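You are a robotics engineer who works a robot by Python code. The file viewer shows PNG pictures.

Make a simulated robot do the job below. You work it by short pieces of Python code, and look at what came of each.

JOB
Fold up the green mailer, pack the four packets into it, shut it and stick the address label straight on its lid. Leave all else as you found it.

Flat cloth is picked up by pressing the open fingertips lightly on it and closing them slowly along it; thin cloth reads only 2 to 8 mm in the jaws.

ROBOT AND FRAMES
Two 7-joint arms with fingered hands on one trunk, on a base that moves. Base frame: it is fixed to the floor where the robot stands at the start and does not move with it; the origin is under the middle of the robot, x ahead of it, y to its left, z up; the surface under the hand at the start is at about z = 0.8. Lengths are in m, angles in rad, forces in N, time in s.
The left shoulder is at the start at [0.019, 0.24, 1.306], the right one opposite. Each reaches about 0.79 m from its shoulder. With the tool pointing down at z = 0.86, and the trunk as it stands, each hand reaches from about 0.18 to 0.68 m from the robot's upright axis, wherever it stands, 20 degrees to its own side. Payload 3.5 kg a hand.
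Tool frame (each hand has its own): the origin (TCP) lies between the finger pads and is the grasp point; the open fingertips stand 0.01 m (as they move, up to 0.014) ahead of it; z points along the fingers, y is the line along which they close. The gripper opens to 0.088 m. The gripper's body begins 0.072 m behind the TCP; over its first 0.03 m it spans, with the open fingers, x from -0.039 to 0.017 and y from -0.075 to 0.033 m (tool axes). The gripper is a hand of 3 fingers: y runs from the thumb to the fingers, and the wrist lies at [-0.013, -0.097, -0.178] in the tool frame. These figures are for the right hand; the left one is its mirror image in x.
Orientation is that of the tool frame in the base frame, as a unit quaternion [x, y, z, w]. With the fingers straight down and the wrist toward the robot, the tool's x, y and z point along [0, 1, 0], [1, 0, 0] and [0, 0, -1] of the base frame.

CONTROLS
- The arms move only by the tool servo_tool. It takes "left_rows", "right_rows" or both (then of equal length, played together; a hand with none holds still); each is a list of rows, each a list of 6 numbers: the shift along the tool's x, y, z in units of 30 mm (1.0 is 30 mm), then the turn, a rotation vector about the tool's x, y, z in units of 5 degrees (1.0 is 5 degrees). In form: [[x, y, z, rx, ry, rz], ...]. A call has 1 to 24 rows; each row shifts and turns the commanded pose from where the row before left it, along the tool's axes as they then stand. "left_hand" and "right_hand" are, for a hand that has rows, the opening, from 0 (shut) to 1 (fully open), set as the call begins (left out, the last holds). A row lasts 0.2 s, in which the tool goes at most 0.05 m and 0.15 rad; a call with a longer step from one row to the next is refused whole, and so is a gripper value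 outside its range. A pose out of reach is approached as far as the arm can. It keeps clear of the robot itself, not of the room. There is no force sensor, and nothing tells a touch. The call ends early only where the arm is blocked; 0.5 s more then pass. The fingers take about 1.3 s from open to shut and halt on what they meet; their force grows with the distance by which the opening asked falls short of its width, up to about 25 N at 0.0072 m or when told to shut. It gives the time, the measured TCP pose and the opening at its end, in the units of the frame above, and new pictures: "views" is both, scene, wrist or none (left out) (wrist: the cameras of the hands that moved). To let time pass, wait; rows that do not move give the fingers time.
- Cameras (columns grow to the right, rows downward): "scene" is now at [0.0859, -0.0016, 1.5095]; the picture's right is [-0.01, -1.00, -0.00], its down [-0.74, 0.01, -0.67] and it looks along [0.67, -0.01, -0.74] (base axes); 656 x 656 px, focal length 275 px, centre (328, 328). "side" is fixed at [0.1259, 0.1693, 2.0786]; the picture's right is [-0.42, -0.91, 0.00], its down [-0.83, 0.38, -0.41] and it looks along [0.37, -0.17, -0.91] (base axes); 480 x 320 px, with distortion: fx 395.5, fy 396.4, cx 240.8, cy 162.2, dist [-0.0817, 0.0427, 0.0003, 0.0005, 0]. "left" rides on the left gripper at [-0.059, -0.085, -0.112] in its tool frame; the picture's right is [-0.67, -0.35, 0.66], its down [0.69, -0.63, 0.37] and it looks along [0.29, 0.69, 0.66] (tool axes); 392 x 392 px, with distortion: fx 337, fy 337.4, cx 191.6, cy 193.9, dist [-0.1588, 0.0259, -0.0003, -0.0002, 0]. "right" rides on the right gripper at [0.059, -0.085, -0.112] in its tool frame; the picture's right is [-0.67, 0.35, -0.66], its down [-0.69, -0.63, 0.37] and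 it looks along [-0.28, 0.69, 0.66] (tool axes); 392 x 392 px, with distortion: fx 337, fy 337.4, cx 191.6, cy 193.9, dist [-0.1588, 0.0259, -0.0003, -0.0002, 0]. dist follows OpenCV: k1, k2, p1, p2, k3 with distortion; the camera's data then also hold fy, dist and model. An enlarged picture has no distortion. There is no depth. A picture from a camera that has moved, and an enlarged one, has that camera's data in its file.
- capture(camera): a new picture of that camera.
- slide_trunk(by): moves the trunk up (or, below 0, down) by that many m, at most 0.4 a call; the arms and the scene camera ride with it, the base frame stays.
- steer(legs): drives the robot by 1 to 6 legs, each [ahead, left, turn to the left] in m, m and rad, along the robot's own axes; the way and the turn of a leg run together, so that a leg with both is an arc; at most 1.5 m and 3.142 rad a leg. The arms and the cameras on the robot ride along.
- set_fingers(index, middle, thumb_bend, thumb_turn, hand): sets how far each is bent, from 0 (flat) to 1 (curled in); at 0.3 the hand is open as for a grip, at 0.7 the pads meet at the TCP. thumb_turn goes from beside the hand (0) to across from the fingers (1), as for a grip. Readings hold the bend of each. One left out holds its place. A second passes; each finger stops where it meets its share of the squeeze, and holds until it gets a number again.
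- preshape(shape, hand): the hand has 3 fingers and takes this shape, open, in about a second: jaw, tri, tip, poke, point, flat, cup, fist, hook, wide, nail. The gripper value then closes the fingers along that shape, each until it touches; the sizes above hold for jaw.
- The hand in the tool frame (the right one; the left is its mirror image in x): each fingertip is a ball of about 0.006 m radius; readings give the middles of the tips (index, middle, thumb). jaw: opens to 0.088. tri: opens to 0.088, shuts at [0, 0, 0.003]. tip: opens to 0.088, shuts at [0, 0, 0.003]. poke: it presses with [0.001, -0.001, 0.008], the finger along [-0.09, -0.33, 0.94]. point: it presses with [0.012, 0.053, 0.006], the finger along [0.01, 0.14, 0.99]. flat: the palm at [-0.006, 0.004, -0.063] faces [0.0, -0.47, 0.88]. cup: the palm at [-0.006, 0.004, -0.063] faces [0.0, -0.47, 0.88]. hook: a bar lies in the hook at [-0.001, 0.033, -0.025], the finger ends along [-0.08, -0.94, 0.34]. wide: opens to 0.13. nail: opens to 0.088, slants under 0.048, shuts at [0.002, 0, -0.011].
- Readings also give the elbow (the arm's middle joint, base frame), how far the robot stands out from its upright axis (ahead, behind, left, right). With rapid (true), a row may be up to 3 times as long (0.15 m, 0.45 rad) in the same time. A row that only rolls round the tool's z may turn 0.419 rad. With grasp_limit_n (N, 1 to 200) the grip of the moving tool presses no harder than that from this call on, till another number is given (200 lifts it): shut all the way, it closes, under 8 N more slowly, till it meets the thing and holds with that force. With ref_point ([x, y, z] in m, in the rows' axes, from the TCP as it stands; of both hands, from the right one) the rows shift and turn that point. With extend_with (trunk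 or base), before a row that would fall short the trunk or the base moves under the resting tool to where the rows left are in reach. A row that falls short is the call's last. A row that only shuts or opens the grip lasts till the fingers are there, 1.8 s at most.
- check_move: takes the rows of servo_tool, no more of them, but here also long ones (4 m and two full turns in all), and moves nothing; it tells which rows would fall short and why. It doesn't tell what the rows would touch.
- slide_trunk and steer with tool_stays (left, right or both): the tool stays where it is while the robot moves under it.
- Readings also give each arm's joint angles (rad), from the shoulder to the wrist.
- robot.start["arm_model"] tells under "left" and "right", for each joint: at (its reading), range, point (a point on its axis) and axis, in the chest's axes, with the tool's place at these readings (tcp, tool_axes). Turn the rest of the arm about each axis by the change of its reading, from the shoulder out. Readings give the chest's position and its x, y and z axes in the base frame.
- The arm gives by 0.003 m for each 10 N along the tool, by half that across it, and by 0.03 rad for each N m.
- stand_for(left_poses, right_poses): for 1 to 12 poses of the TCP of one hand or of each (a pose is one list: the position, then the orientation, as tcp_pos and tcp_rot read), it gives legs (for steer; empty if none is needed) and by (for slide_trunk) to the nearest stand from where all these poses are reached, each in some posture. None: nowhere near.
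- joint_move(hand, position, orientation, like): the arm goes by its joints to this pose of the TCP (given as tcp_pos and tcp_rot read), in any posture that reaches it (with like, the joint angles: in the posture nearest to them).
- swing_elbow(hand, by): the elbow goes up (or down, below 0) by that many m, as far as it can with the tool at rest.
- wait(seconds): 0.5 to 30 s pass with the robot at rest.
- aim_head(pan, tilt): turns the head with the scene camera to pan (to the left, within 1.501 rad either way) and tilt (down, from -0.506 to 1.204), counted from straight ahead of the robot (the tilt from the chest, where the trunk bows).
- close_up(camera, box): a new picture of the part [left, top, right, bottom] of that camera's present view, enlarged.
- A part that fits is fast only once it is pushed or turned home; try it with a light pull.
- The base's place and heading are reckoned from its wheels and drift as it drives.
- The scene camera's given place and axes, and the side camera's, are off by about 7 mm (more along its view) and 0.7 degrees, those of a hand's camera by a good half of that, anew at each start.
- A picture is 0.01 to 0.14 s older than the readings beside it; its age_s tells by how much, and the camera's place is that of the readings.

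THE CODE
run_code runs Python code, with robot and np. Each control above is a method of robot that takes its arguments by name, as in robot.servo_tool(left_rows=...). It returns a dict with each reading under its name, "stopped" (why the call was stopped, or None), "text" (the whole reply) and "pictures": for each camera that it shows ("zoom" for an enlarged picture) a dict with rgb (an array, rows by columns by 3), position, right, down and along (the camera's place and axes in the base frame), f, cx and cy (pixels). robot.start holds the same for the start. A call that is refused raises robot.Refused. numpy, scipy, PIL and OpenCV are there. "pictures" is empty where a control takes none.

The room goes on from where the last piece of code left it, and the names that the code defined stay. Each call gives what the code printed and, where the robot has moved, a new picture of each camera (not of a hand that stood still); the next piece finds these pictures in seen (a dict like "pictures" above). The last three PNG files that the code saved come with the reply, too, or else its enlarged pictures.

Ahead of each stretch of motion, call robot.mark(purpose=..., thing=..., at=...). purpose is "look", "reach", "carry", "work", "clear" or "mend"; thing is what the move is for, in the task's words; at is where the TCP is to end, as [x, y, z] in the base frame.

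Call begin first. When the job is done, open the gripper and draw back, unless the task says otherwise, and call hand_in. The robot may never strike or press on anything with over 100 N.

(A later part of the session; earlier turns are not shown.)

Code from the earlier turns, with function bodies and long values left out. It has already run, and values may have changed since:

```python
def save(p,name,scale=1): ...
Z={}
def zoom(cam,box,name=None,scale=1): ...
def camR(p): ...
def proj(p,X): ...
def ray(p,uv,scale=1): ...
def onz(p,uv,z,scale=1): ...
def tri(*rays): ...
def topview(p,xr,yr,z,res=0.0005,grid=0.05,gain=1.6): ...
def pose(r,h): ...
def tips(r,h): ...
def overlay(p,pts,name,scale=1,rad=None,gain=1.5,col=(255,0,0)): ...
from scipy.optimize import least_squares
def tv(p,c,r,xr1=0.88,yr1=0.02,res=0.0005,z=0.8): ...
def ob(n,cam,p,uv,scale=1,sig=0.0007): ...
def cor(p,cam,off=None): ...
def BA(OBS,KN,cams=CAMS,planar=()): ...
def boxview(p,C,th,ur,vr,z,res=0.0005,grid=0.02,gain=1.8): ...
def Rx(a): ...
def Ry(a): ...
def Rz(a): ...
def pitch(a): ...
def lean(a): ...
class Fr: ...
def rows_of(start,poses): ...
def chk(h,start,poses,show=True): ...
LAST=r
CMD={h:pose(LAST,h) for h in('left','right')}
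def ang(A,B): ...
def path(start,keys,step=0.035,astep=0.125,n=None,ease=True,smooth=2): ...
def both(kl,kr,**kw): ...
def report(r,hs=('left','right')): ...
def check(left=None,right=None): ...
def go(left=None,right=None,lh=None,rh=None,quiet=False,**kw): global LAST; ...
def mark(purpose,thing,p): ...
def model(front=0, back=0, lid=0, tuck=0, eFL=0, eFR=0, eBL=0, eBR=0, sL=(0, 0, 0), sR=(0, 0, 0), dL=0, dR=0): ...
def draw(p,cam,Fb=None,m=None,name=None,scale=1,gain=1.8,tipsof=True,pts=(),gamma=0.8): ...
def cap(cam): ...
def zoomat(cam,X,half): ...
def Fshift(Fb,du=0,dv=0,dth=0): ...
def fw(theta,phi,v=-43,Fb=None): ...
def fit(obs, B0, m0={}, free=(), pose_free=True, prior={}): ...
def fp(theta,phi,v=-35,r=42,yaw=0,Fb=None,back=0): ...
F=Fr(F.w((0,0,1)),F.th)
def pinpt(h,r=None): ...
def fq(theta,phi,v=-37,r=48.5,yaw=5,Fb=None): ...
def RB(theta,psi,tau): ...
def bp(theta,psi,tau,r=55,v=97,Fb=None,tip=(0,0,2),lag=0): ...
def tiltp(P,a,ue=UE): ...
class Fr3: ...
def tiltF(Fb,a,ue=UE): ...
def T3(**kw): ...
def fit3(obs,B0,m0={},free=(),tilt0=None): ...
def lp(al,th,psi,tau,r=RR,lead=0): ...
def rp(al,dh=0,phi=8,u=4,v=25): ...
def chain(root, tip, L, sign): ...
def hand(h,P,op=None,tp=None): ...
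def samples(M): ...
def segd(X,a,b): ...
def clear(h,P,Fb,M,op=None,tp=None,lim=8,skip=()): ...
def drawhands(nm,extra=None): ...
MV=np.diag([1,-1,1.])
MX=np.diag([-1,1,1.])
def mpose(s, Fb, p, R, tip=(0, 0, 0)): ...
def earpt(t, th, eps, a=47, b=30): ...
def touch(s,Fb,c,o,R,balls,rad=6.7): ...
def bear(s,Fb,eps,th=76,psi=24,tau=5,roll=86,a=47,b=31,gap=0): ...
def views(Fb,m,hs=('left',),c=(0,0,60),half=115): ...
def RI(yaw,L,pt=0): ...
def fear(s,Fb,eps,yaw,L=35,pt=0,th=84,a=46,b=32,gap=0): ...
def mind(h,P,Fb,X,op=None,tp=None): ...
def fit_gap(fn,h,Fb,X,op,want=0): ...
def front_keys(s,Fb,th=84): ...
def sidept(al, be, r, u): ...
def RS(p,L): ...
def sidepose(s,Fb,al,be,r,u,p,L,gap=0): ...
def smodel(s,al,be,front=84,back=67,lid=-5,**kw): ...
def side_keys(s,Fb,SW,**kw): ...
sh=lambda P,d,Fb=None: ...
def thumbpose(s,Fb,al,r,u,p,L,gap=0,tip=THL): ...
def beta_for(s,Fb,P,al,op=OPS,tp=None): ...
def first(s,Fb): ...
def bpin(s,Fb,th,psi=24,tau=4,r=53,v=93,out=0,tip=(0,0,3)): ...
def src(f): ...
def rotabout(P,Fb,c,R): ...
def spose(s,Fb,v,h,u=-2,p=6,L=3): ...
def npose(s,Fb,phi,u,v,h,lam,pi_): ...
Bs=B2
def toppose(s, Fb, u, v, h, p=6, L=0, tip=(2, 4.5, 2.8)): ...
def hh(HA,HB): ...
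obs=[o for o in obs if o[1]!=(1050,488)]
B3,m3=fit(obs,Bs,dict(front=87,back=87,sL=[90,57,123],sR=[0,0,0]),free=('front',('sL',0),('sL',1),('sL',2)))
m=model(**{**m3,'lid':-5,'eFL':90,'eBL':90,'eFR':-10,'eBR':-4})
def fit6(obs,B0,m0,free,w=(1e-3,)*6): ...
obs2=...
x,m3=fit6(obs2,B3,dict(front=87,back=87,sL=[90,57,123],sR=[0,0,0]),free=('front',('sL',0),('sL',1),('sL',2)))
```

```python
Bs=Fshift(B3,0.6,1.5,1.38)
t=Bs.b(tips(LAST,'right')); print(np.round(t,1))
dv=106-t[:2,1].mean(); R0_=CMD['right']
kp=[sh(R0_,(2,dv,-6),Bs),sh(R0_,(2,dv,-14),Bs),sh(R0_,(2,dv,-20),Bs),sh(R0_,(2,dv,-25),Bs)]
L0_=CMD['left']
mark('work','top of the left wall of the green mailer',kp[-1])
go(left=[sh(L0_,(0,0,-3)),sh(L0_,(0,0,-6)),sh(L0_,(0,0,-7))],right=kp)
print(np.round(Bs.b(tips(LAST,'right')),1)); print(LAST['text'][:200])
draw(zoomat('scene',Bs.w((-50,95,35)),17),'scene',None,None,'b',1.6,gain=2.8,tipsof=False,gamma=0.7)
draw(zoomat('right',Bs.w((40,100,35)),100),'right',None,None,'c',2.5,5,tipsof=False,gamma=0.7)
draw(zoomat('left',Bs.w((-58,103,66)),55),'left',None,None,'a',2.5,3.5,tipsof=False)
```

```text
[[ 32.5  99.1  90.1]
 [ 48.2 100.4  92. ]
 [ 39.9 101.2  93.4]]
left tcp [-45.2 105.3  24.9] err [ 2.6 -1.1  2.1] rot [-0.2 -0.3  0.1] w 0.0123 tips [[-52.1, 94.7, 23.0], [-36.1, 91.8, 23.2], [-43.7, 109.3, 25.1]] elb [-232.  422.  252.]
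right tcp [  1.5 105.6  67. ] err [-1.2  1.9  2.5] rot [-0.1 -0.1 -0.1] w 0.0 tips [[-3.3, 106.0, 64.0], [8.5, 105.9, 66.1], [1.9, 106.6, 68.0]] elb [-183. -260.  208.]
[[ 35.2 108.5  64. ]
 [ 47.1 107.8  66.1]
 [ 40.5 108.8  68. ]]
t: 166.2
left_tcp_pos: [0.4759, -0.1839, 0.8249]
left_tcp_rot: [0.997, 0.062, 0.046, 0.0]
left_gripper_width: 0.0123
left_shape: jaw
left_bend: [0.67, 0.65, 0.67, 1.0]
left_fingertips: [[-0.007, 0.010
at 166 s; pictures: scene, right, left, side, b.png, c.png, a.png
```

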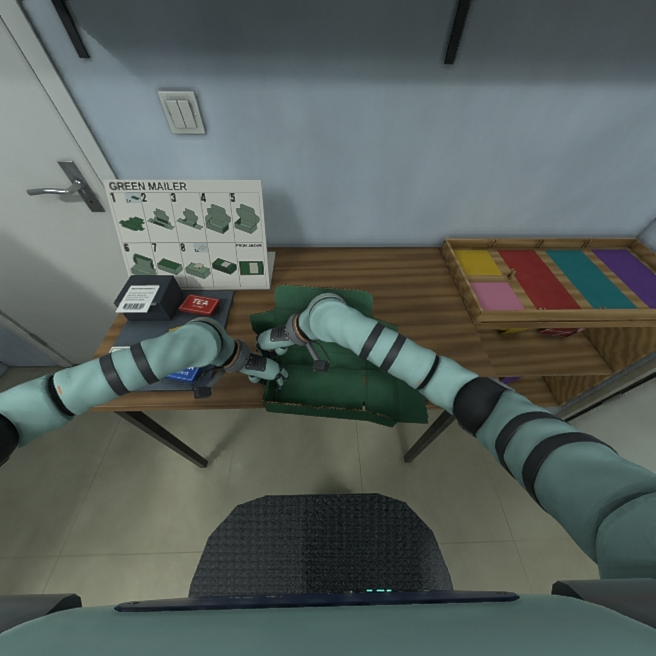

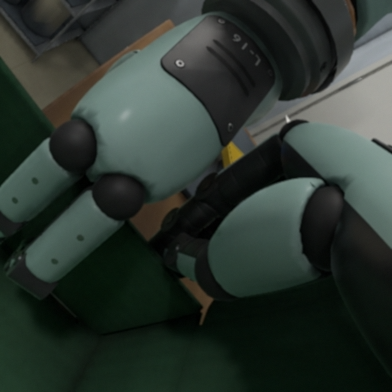

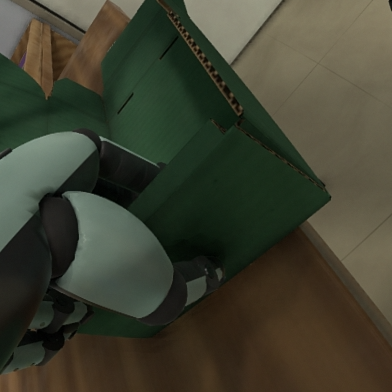

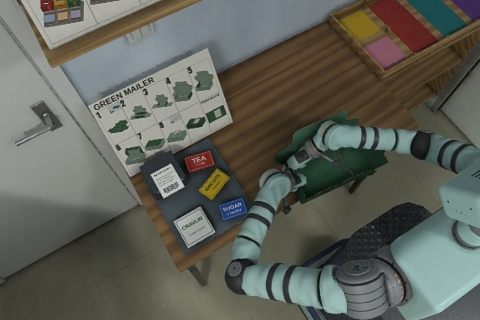

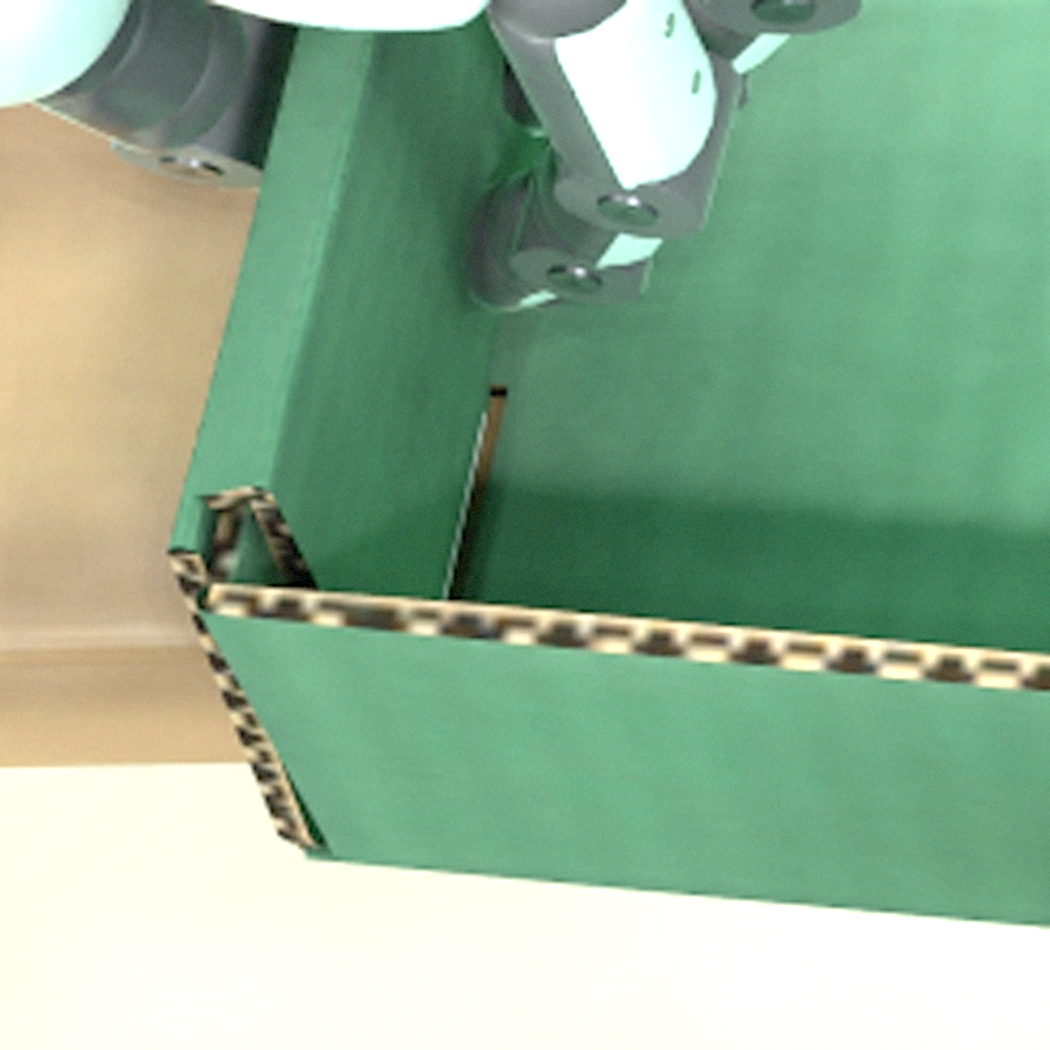

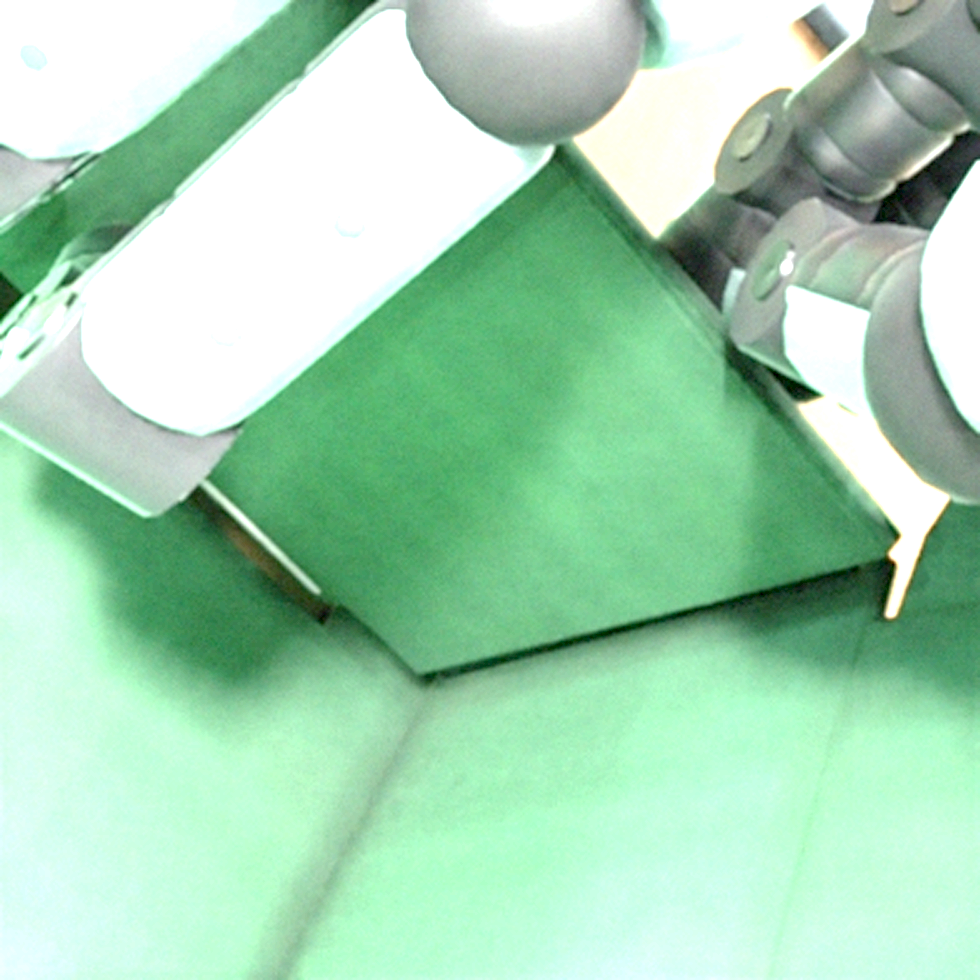

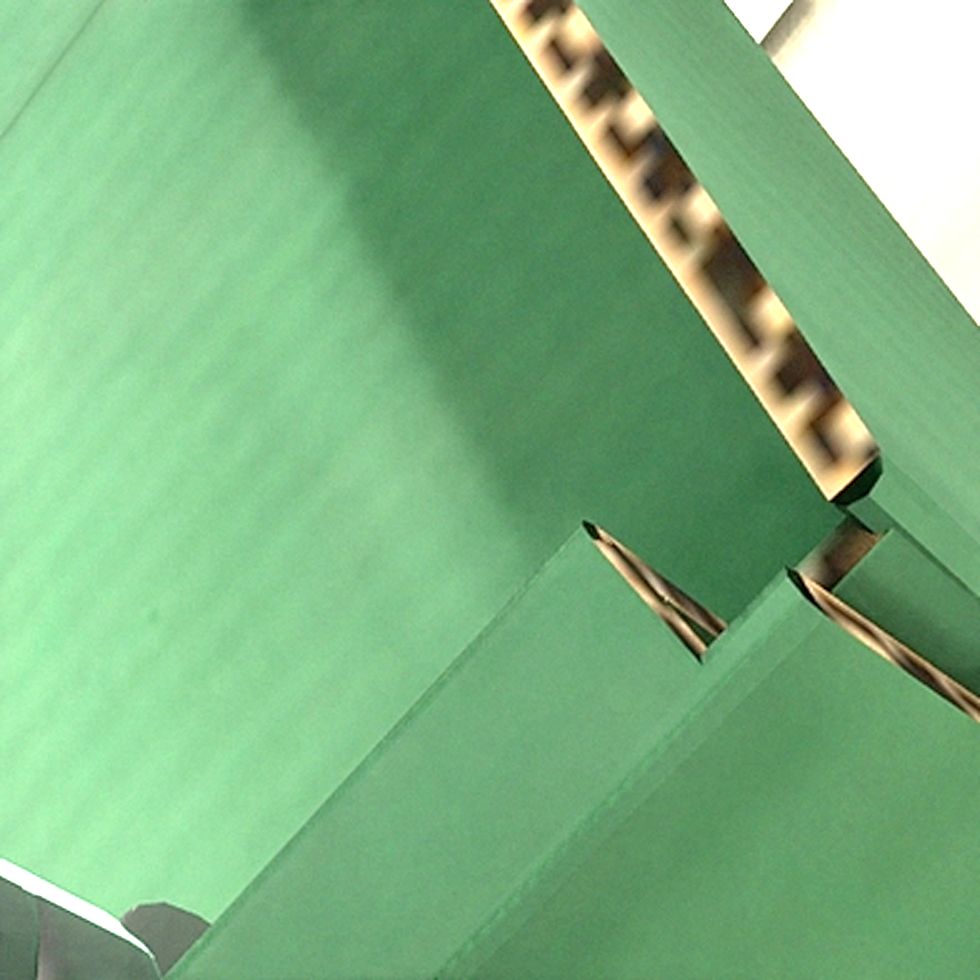

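```python
R0_=CMD['right']
kp=[sh(R0_,(0,1,10),Bs),sh(R0_,(0,0,17),Bs),sh(R0_,(0,-7,19),Bs)]
mark('mend','top of the left wall of the green mailer',kp[-1])
go(right=kp); report(LAST,('left',))
draw(zoomat('scene',Bs.w((-30,0,40)),85),'scene',None,None,'d',1.6,gain=2.2,tipsof=False)
draw(zoomat('right',Bs.w((40,100,50)),110),'right',None,None,'c',2.5,4,tipsof=True,gamma=0.7)
draw(cap('left'),'left',None,None,'a',2.5,3.5,tipsof=True)
```

```text
right tcp [ 4.5 96.3 83.9] err [ 1.4 -0.4  0.4] rot [-0.1 -0.1 -0.1] w 0.0 tips [[-0.4, 95.6, 81.9], [10.3, 97.3, 82.2], [4.9, 97.4, 84.9]] elb [-177. -270.  211.]
left tcp [-45.2 104.9  25. ] err [ 2.6 -1.5  2.2] rot [-0.1 -0.3 -0. ] w 0.0118 tips [[-51.7, 94.6, 21.3], [-36.1, 91.4, 23.3], [-45.3, 109.6, 25.5]] elb [-232.  422.  252.]
at 168 s; pictures: scene, right, side, d.png, c.png, a.png
```

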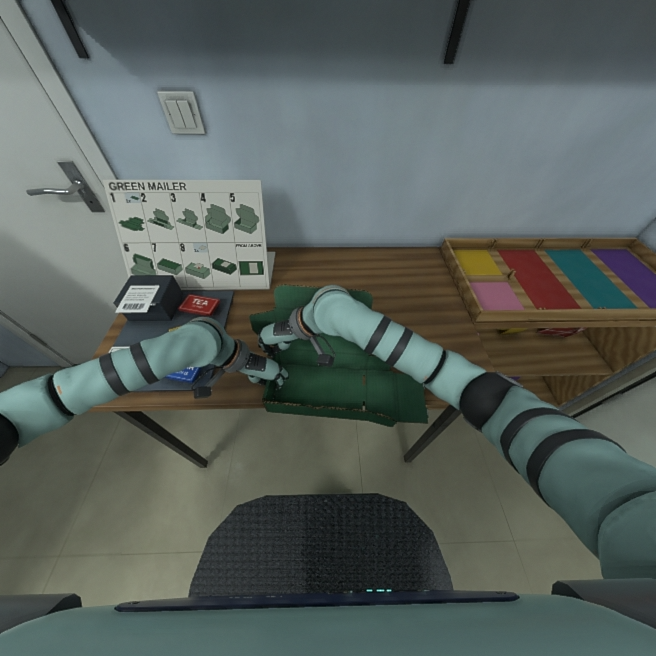

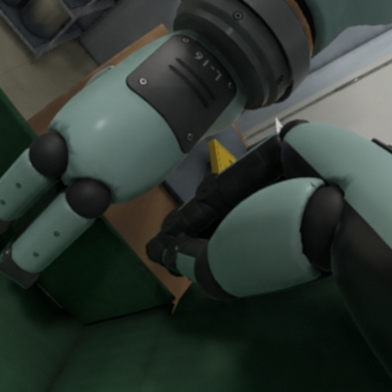

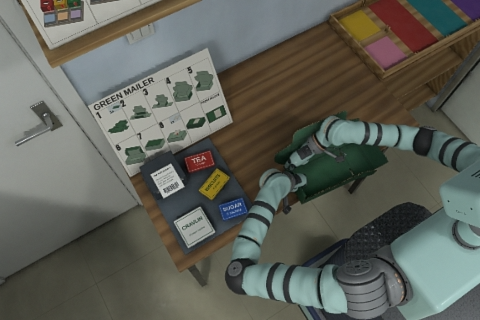

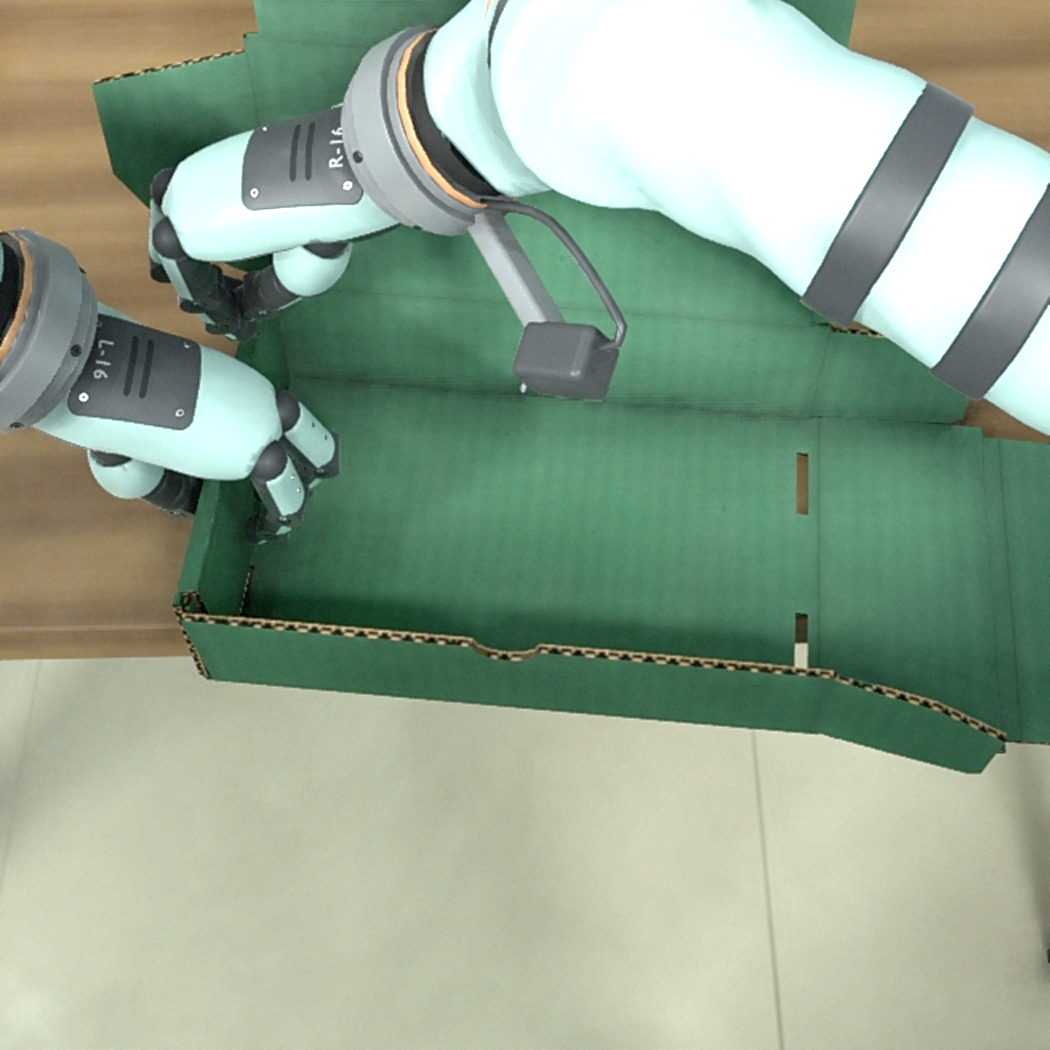

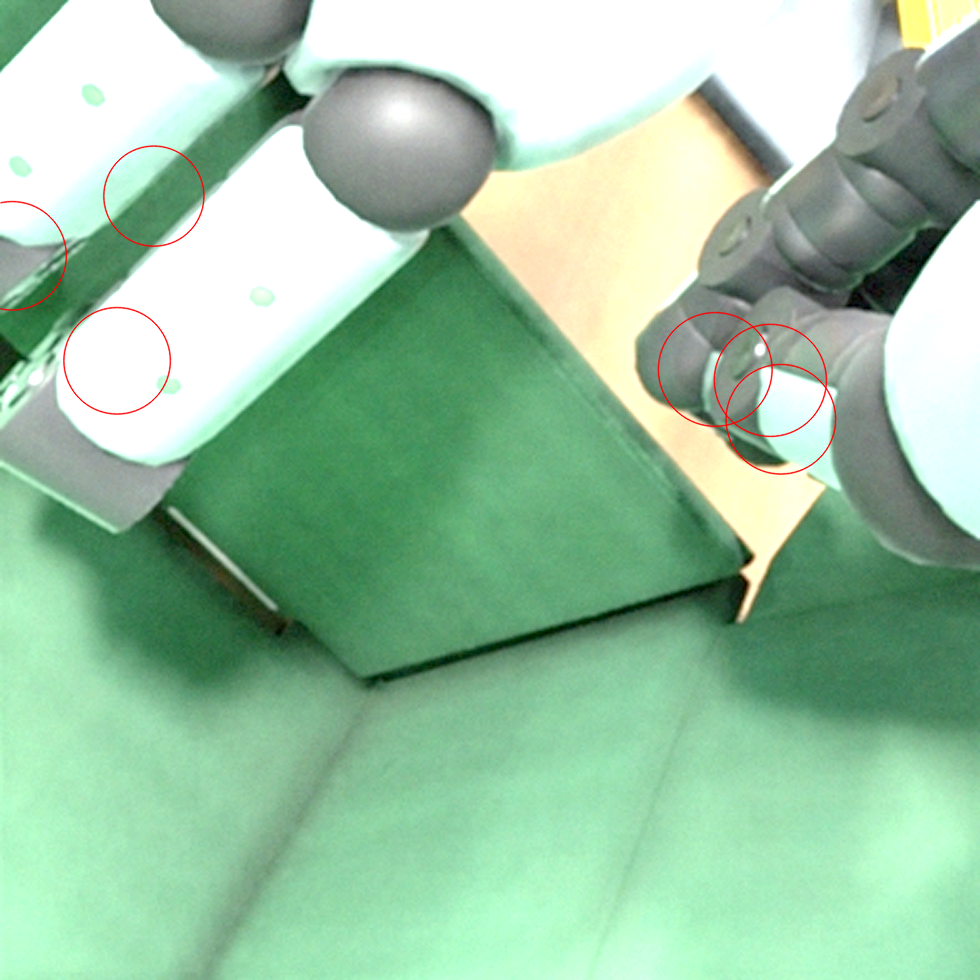

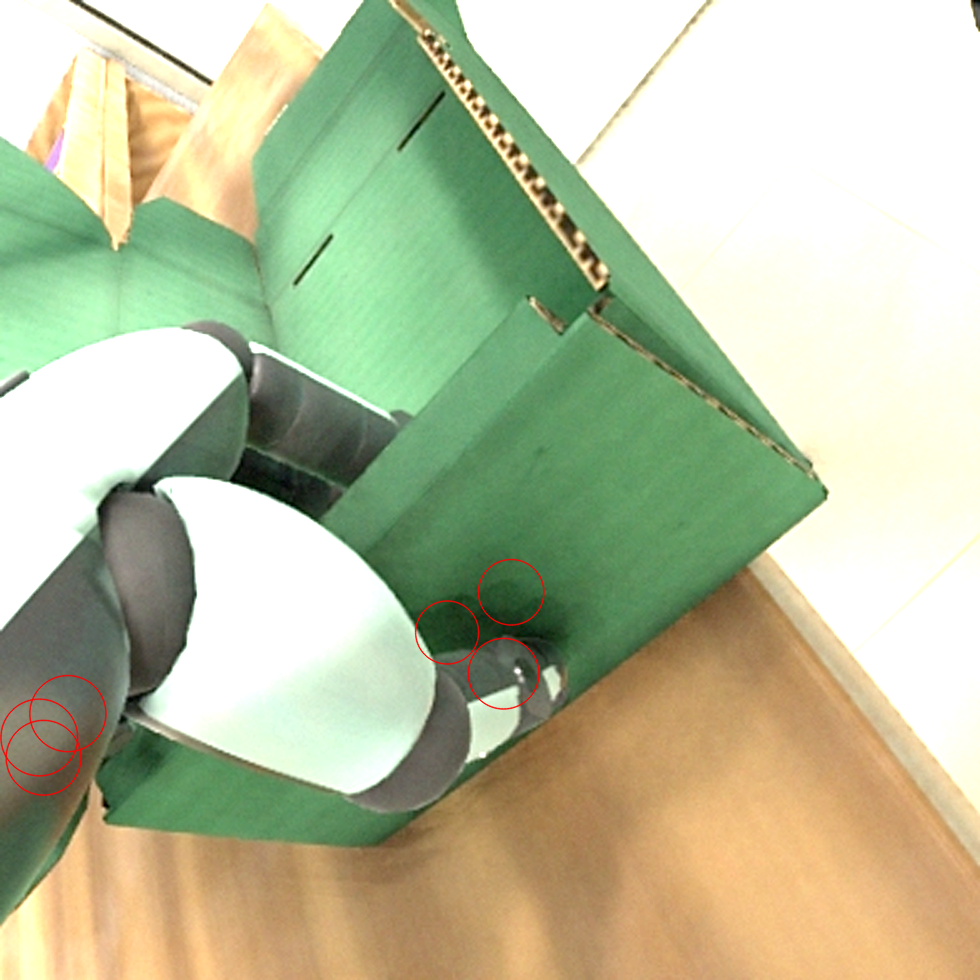

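```python
obs=[('d',(802,484),'slot-11','c'),('d',(833,675),'front',1),('d',(820,733),'front',0),('d',(540,648),'front',2),('d',(472,641),'front',4),('d',(185,617),'front',5),('d',(210,679),'front',6),('d',(196,595),'iL',0),('d',(980,427),'oR',2),
('c',(365,679),'iL',2),('c',(745,560),'iL',1),('a',(531,299),'iL',0),('a',(592,314),'oL',3),('a',(601,283),'front',5),('a',(108,815),'oL',2),('a',(824,493),'oL',0),('a',(313,260),'slot-11','c'),('a',(422,121),'slot-1-1','c')]
x,m3=fit6(obs,Bs,dict(front=87,back=87,sL=[90,62,118],sR=[0,0,0]),free=('front',('sL',0),('sL',1),('sL',2)))
B4=Fshift(Bs,x[0],x[1],x[5]); print(np.round(F.b(B4.C),1),np.degrees(B4.th-F.th))
print(np.round(B4.b(tips(LAST,'right')),1),np.round(B4.b(tips(LAST,'left')),1))
q=cor(Z['c'],'right')
for n,uv,ax,val in[('idx ball',(685,358),2,82),('idx ball',(685,358),2,80),('ridge',(600,385),2,70),('ridge',(745,556),2,70)]:
    o,d=ray(q,uv,2.5); t=(0.8+val/1000-o[2])/d[2]; print(n,np.round(B4.b(o+t*d),1),round(t*1000))
```

```text
shift [-17.4  -1.6  -1.8] roll,pitch,yaw [-0.5  -0.13 -9.59] {'front': 87.0, 'back': 87, 'sL': [90.1, 55.6, 123.0], 'sR': [0, 0, 0]} res [[0.3, 0.5], [0.3, -0.5], [-2.9, -0.0], [-0.6, 0.4], [-0.0, 0.9], [-0.9, 1.0], [2.5, 1.5], [-1.1, 1.0], [0.9, 0.2], [0.1, 0.1], [-0.5, 0.6], [-0.9, 0.1], [-1.0, -0.3], [-1.2, 1.5], [-1.1, 0.4], [0.2, -1.4], [-0.4, 0.8], [-0.6, 0.7]]
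[-49.6  -7.    0. ] -6.345629187904118
[[ 37.6 107.4  81.9]
 [ 48.  110.2  82.2]
 [ 42.7 109.7  84.9]] [[-13.3 100.7  21.3]
 [  2.6  99.2  23.3]
 [ -8.6 116.3  25.5]]
idx ball [ 33.6 104.8  82. ] 142
idx ball [ 34.8 107.1  80. ] 145
ridge [ 32.9 105.5  70. ] 150
ridge [ 59.8 105.   70. ] 161
at 168 s; pictures: none, as the robot has not moved
```

```python
Bs=B4
Pr=pose(LAST,'right'); tl=np.array(LAST['right_fingertips'])[:2].mean(0)*1000; print(tl)
def tpress(v,h,u=43): return Bs.pose((u,v,h),MV@RS(5,10)@MX,tl)
kp=[tpress(104.3,80.5),tpress(104.3,77),tpress(104.3,74)]
print([np.round(Bs.b(p[0]),1) for p in kp],np.round(Bs.b(CMD['right'][0]),1), np.degrees(ang(kp[0][1],CMD['right'][1])))
mark('work','top of the left wall of the green mailer',kp[-1])
go(right=path(CMD['right'],kp,step=0.004,astep=0.1))
print(np.round(Bs.b(tips(LAST,'right')),1))
draw(zoomat('right',Bs.w((40,100,50)),110),'right',None,None,'c',2.5,4,tipsof=True,gamma=0.7)
draw(zoomat('side',Bs.w((20,100,60)),22),'side',None,None,'s',2.5,gain=2.2,tipsof=False)
draw(zoomat('scene',Bs.w((0,100,50)),40),'scene',None,None,'b',1.6,gain=2.6,tipsof=False,gamma=0.7)
```

```text
[-0.15 -0.25  1.85]
[array([ 42.7, 104.2,  82.3]), array([ 42.7, 104.2,  78.8]), array([ 42.7, 104.2,  75.8])] [ 41.  108.9  83.5] 4.837216297121071
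right tcp [ 3.5 90.4 75.5] err [-0.8 -1.5 -0.3] rot [ 0.1 -0.4  0.2] w 0.0 tips [[-1.5, 90.0, 73.7], [11.3, 91.7, 74.3], [3.9, 91.4, 76.4]] elb [-179. -271.  209.]
[[ 37.1 101.6  73.7]
 [ 49.6 104.7  74.3]
 [ 42.4 103.7  76.4]]
at 169 s; pictures: scene, right, side, c.png, s.png, b.png
```

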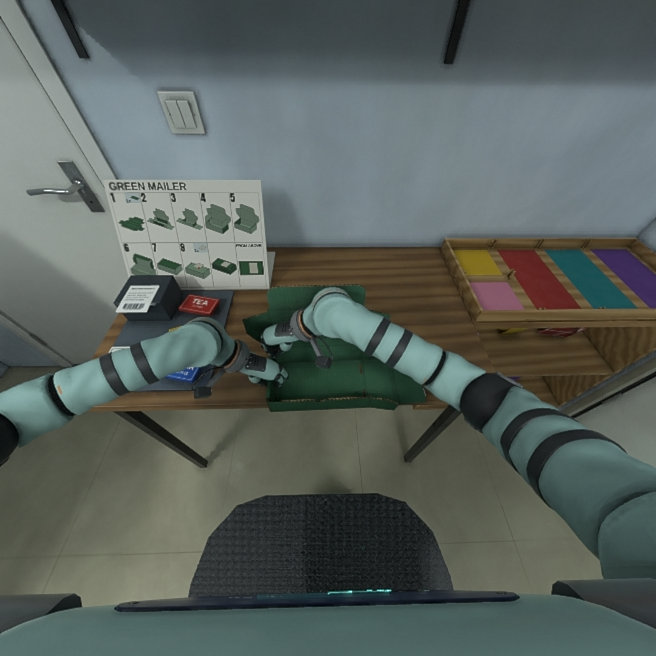

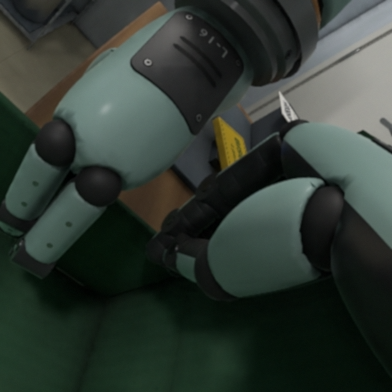

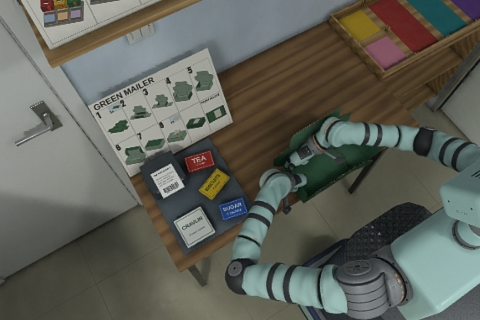

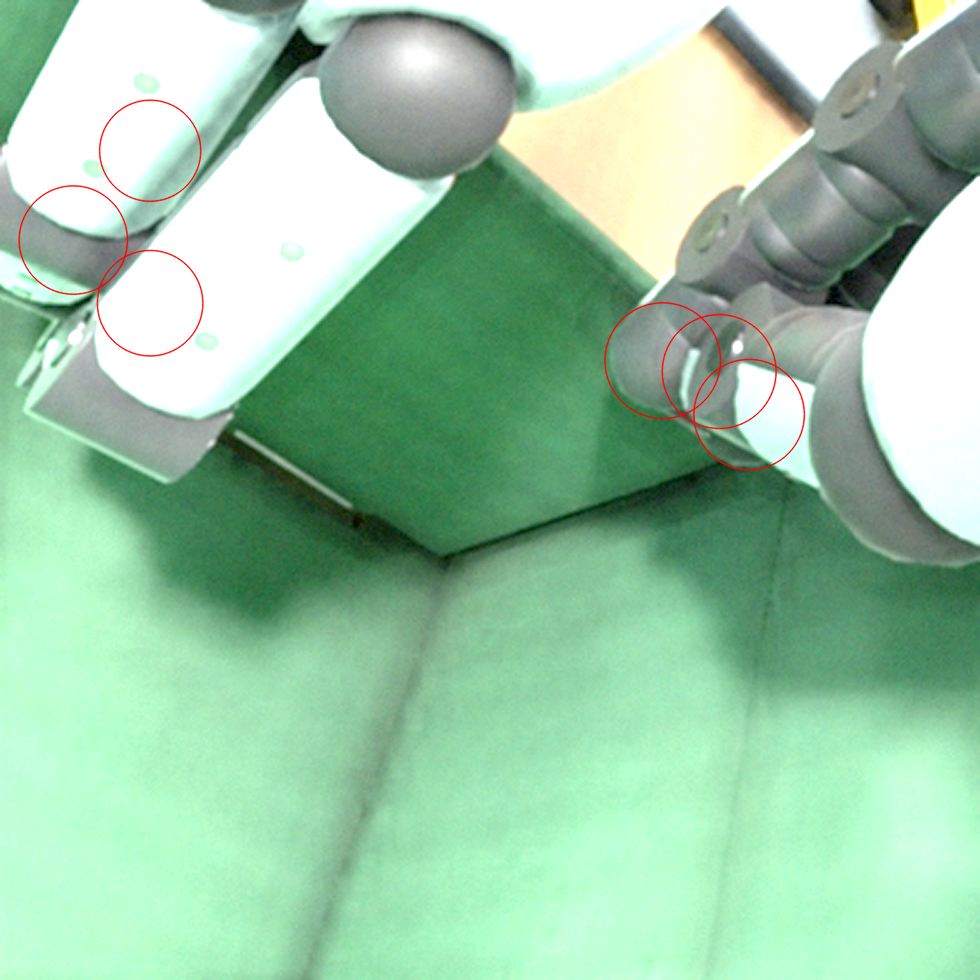

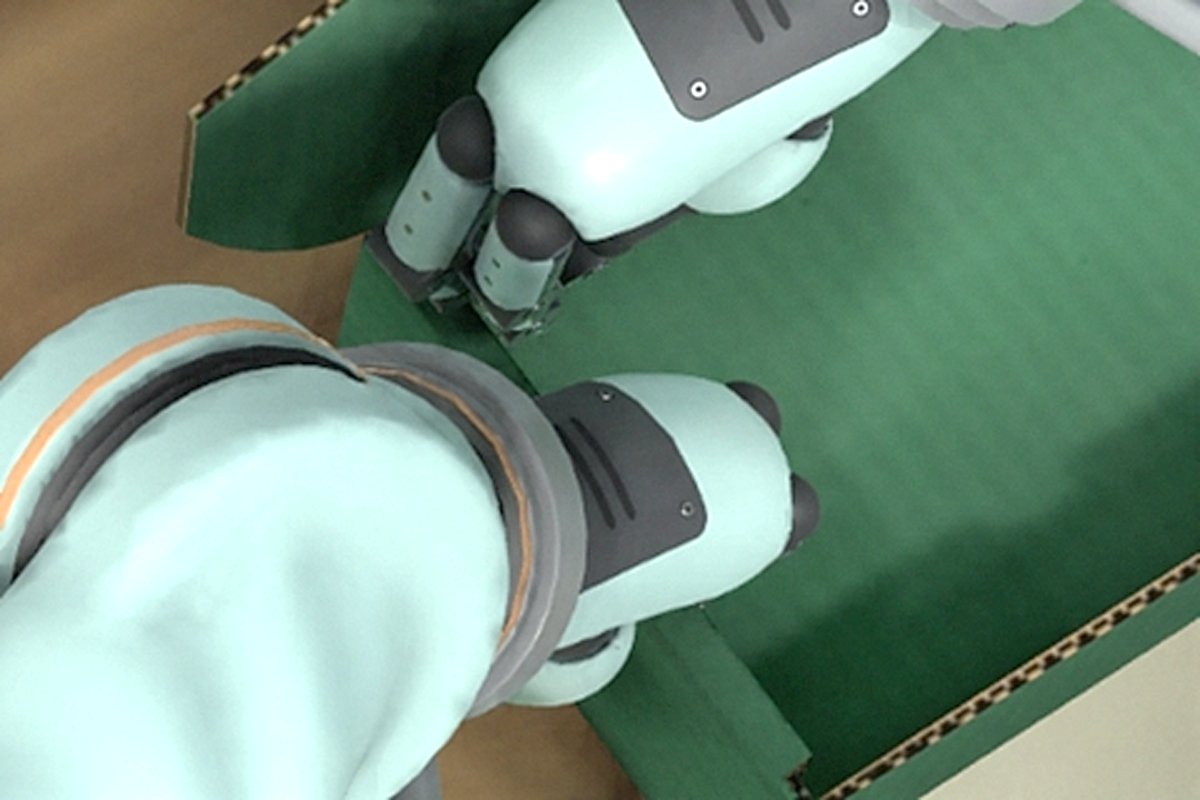

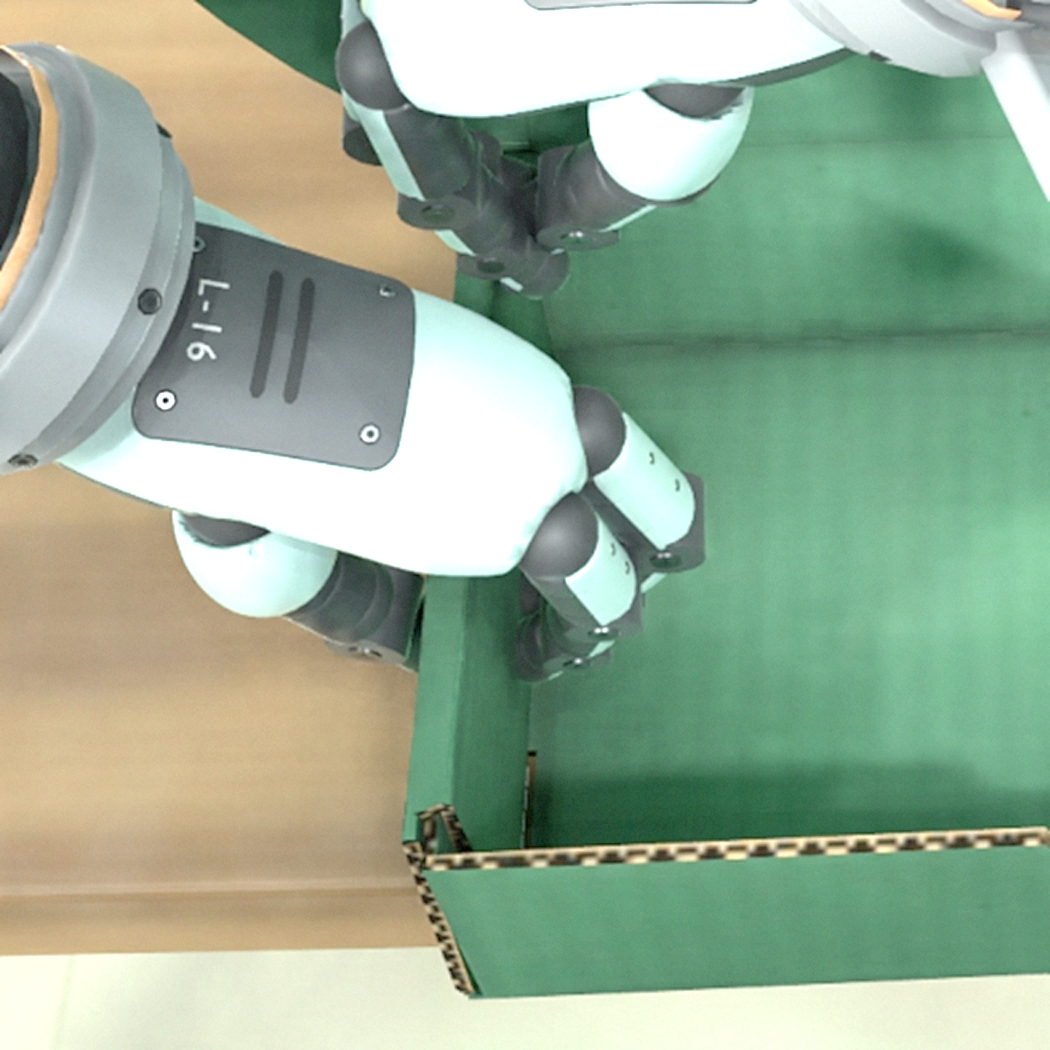

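```python
mark('mend','top of the left wall of the green mailer',CMD['right'])
r=robot.set_fingers(index=0.9,middle=0.9,thumb_bend=0.45,hand='right'); LAST=r
print(r['right_fingertips'],r['right_bend'],r['right_shape']); report(r)
draw(zoomat('right',Bs.w((40,100,60)),110),'right',None,None,'c',2.5,4,tipsof=True,gamma=0.7)
draw(zoomat('scene',Bs.w((35,100,85)),24),'scene',None,None,'b',1.6,gain=2.6,tipsof=True,gamma=0.7)
draw(zoomat('scene',Bs.w((-30,0,40)),85),'scene',None,None,'d',1.6,gain=2.2,tipsof=False)
```

```text
[[0.0044, -0.0075, -0.0053], [-0.0078, -0.0134, -0.0142], [-0.0055, -0.033, 0.0016]] [0.77, 0.81, 0.6, 1.0] fingers
left tcp [-44.9 104.3  24.5] err [ 3.  -2.1  1.7] rot [-0.2 -0.3  0.1] w 0.0118 tips [[-51.4, 94.3, 20.5], [-34.9, 93.3, 22.9], [-46.8, 109.1, 24.6]] elb [-232.  422.  252.]
right tcp [ 3.9 90.3 75.5] err [-0.4 -1.6 -0.3] rot [ 0.1 -0.4  0.2] w 0.0147 tips [[-1.8, 82.6, 79.0], [8.6, 73.9, 87.8], [6.1, 57.6, 68.6]] elb [-180. -273.  211.]
at 171 s; pictures: scene, right, side, c.png, b.png, d.png
```

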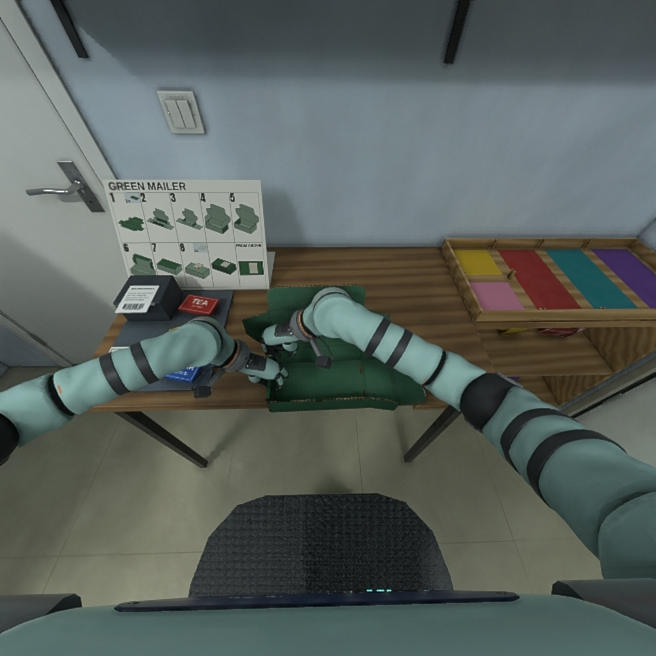

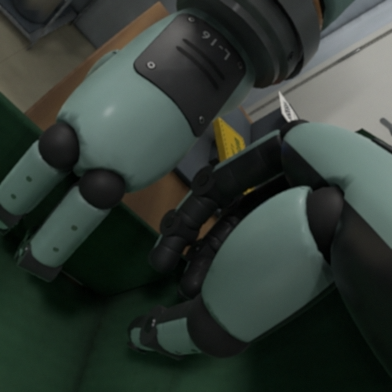

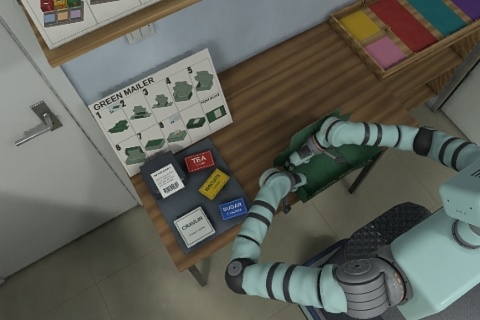

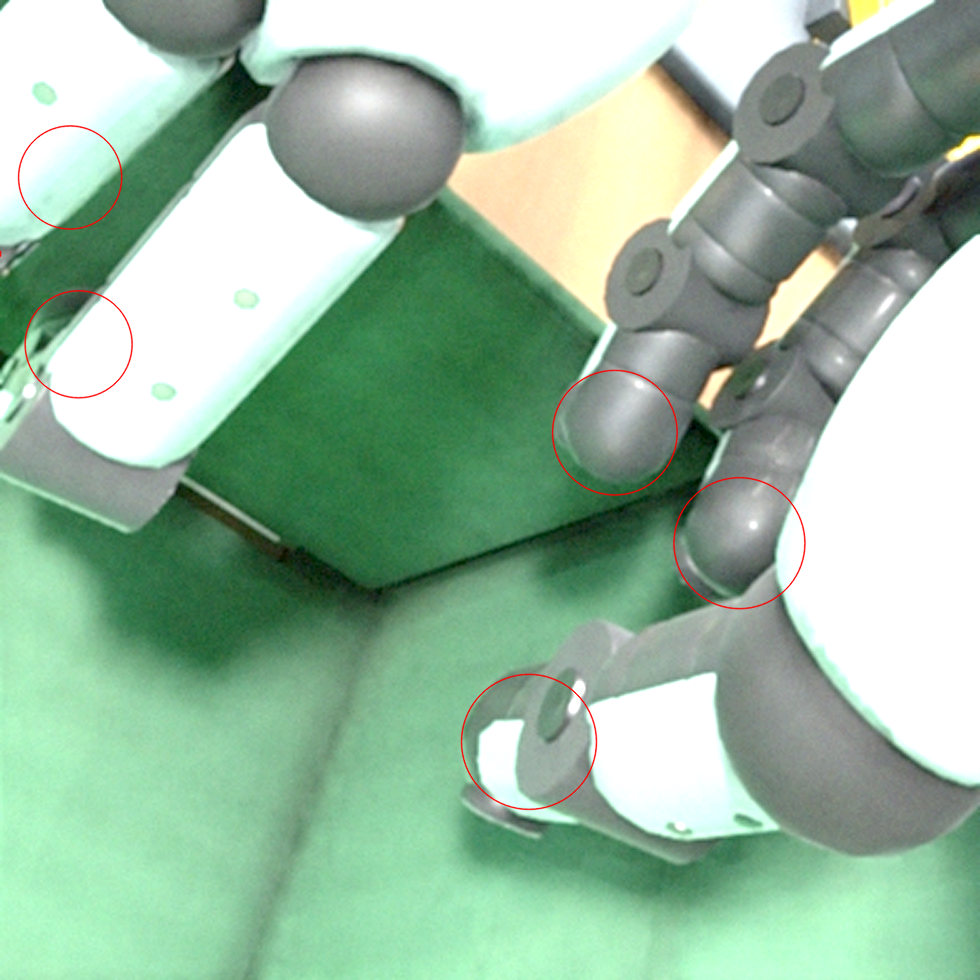

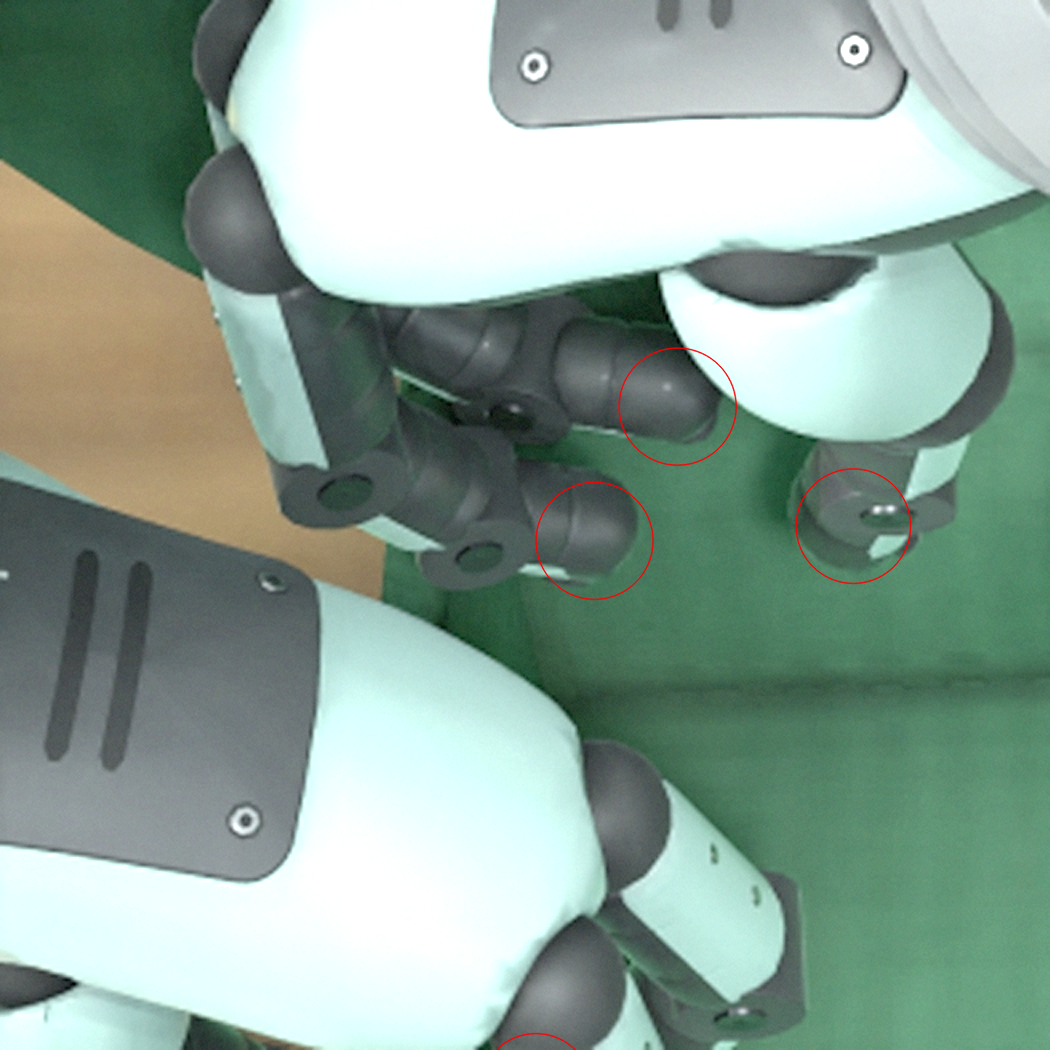

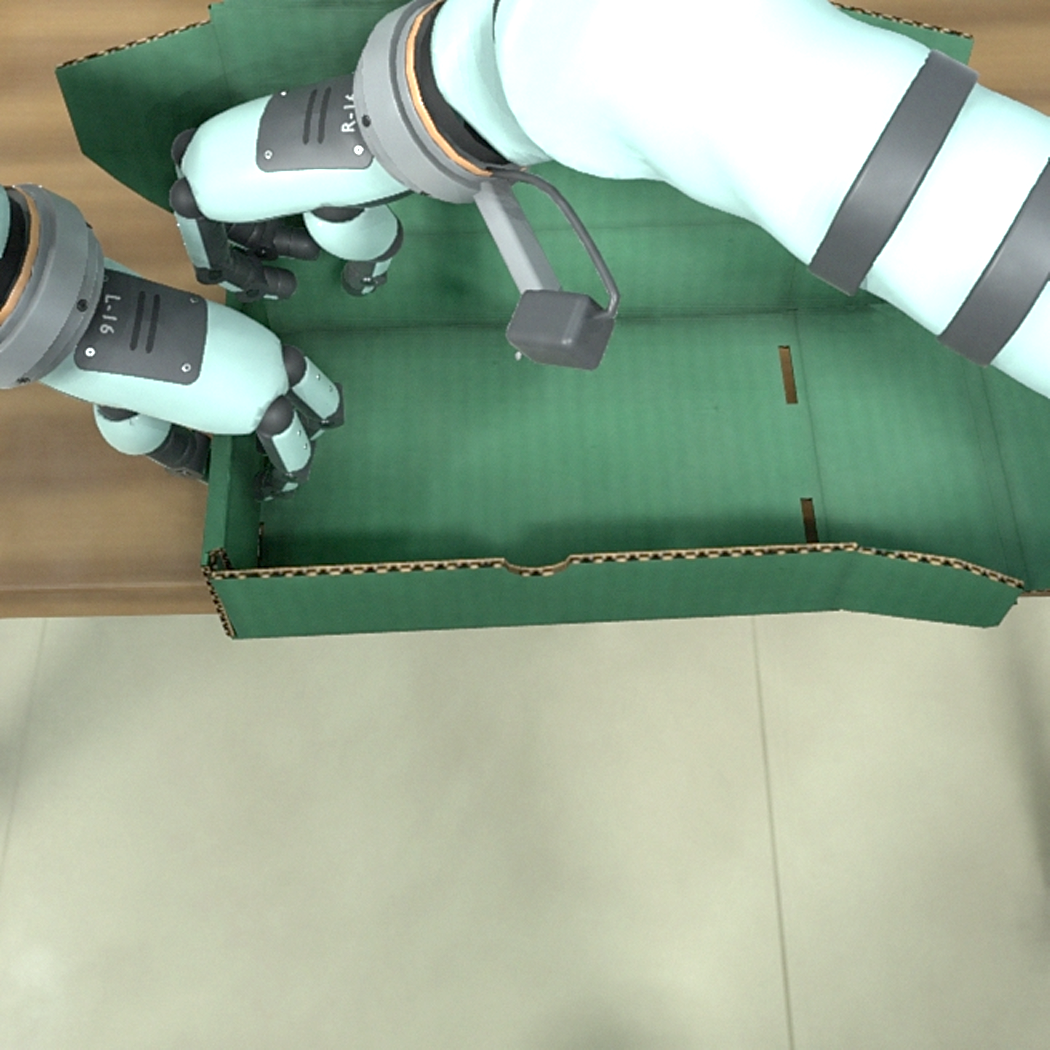

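```python
obs=[('d',(788,374),'slot-11','c'),('d',(856,546),'front',1),('d',(570,558),'front',2),('d',(504,562),'front',4),('d',(212,574),'front',5),('d',(222,551),'iL',0),('d',(206,569),'oL',3),('c',(375,590),'iL',2),('c',(718,441),'iL',1)]
x,m3=fit6(obs,Bs,dict(front=87,back=87,sL=[90,60,120],sR=[0,0,0]),free=('front',('sL',0),('sL',1),('sL',2)),w=(1e-3,1e-3,0.3,1,1,1e-3))
B4=Fshift(Bs,x[0],x[1],x[5]); print(np.round(F.b(B4.C),1),np.degrees(B4.th-F.th))
Pr=pose(LAST,'right')
for n,b_,c_ in[('iDIP',(480,555),(645,272)),('itip',(590,530),(615,428)),('iPIP',(345,490),(783,98)),('mDIP',(512,415),(745,380)),('mtip',(668,397),(738,538))]:
    print(n,end=' '); X=T3(b=b_,c=c_); print('   box',np.round(B4.b(X),1),'tool',np.round((X-Pr[0])@Pr[1]*1000,1))
print(np.round(B4.b(tips(LAST,'right')),1))
```

```text
shift [15.3  3.1 -0.9] roll,pitch,yaw [-0.    0.04  8.21] {'front': 86.8, 'back': 87, 'sL': [90.0, 60.3, 118.2], 'sR': [0, 0, 0]} res [[-0.4, 0.5], [0.4, -0.9], [0.0, 0.1], [0.1, -0.1], [-0.1, 0.9], [-0.5, 0.8], [-0.7, 0.7], [-0.4, -0.1], [1.9, 1.8]]
[-34.1  -5.6   0. ] 1.8667638936699946
iDIP [-10.   92.3  88.3] [0.6 0.6]
   box [27.3 97.  88.3] tool [ 12.8   2.8 -13.7]
itip [-1.3 83.2 79. ] [0.6 0.6]
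   box [35.7 87.7 79. ] tool [ 3.9 -6.8 -5.2]
iPIP [-13.9 102.5 106.6] [0.6 0.6]
   box [ 23.7 107.3 106.6] tool [ 16.2  15.6 -30.4]
mDIP [ 6.3 90.8 88.3] [1. 1.]
   box [43.5 95.  88.3] tool [ -3.5   3.  -12.1]
mtip [ 9.9 75.3 86.7] [0.5 0.5]
   box [46.6 79.4 86.7] tool [ -8.9 -12.1 -12.8]
[[35.1 87.1 79. ]
 [45.3 78.  87.8]
 [42.2 61.8 68.6]]
at 171 s; pictures: none, as the robot has not moved
```

```python
Bs=B4
r=robot.set_fingers(index=1.0,hand='right'); LAST=r
print(r['right_fingertips'],r['right_bend']); t=Bs.b(tips(r,'right')); print(np.round(t,1))
```

```text
[[0.003, -0.0155, -0.0252], [-0.0074, -0.0115, -0.0329], [-0.0069, -0.0337, 0.0017]] [0.87, 0.9, 0.42, 1.0]
[[ 33.9  77.5  98.4]
 [ 43.8  78.6 107.6]
 [ 44.3  62.6  69.7]]
at 172 s; pictures: scene, right, side
```

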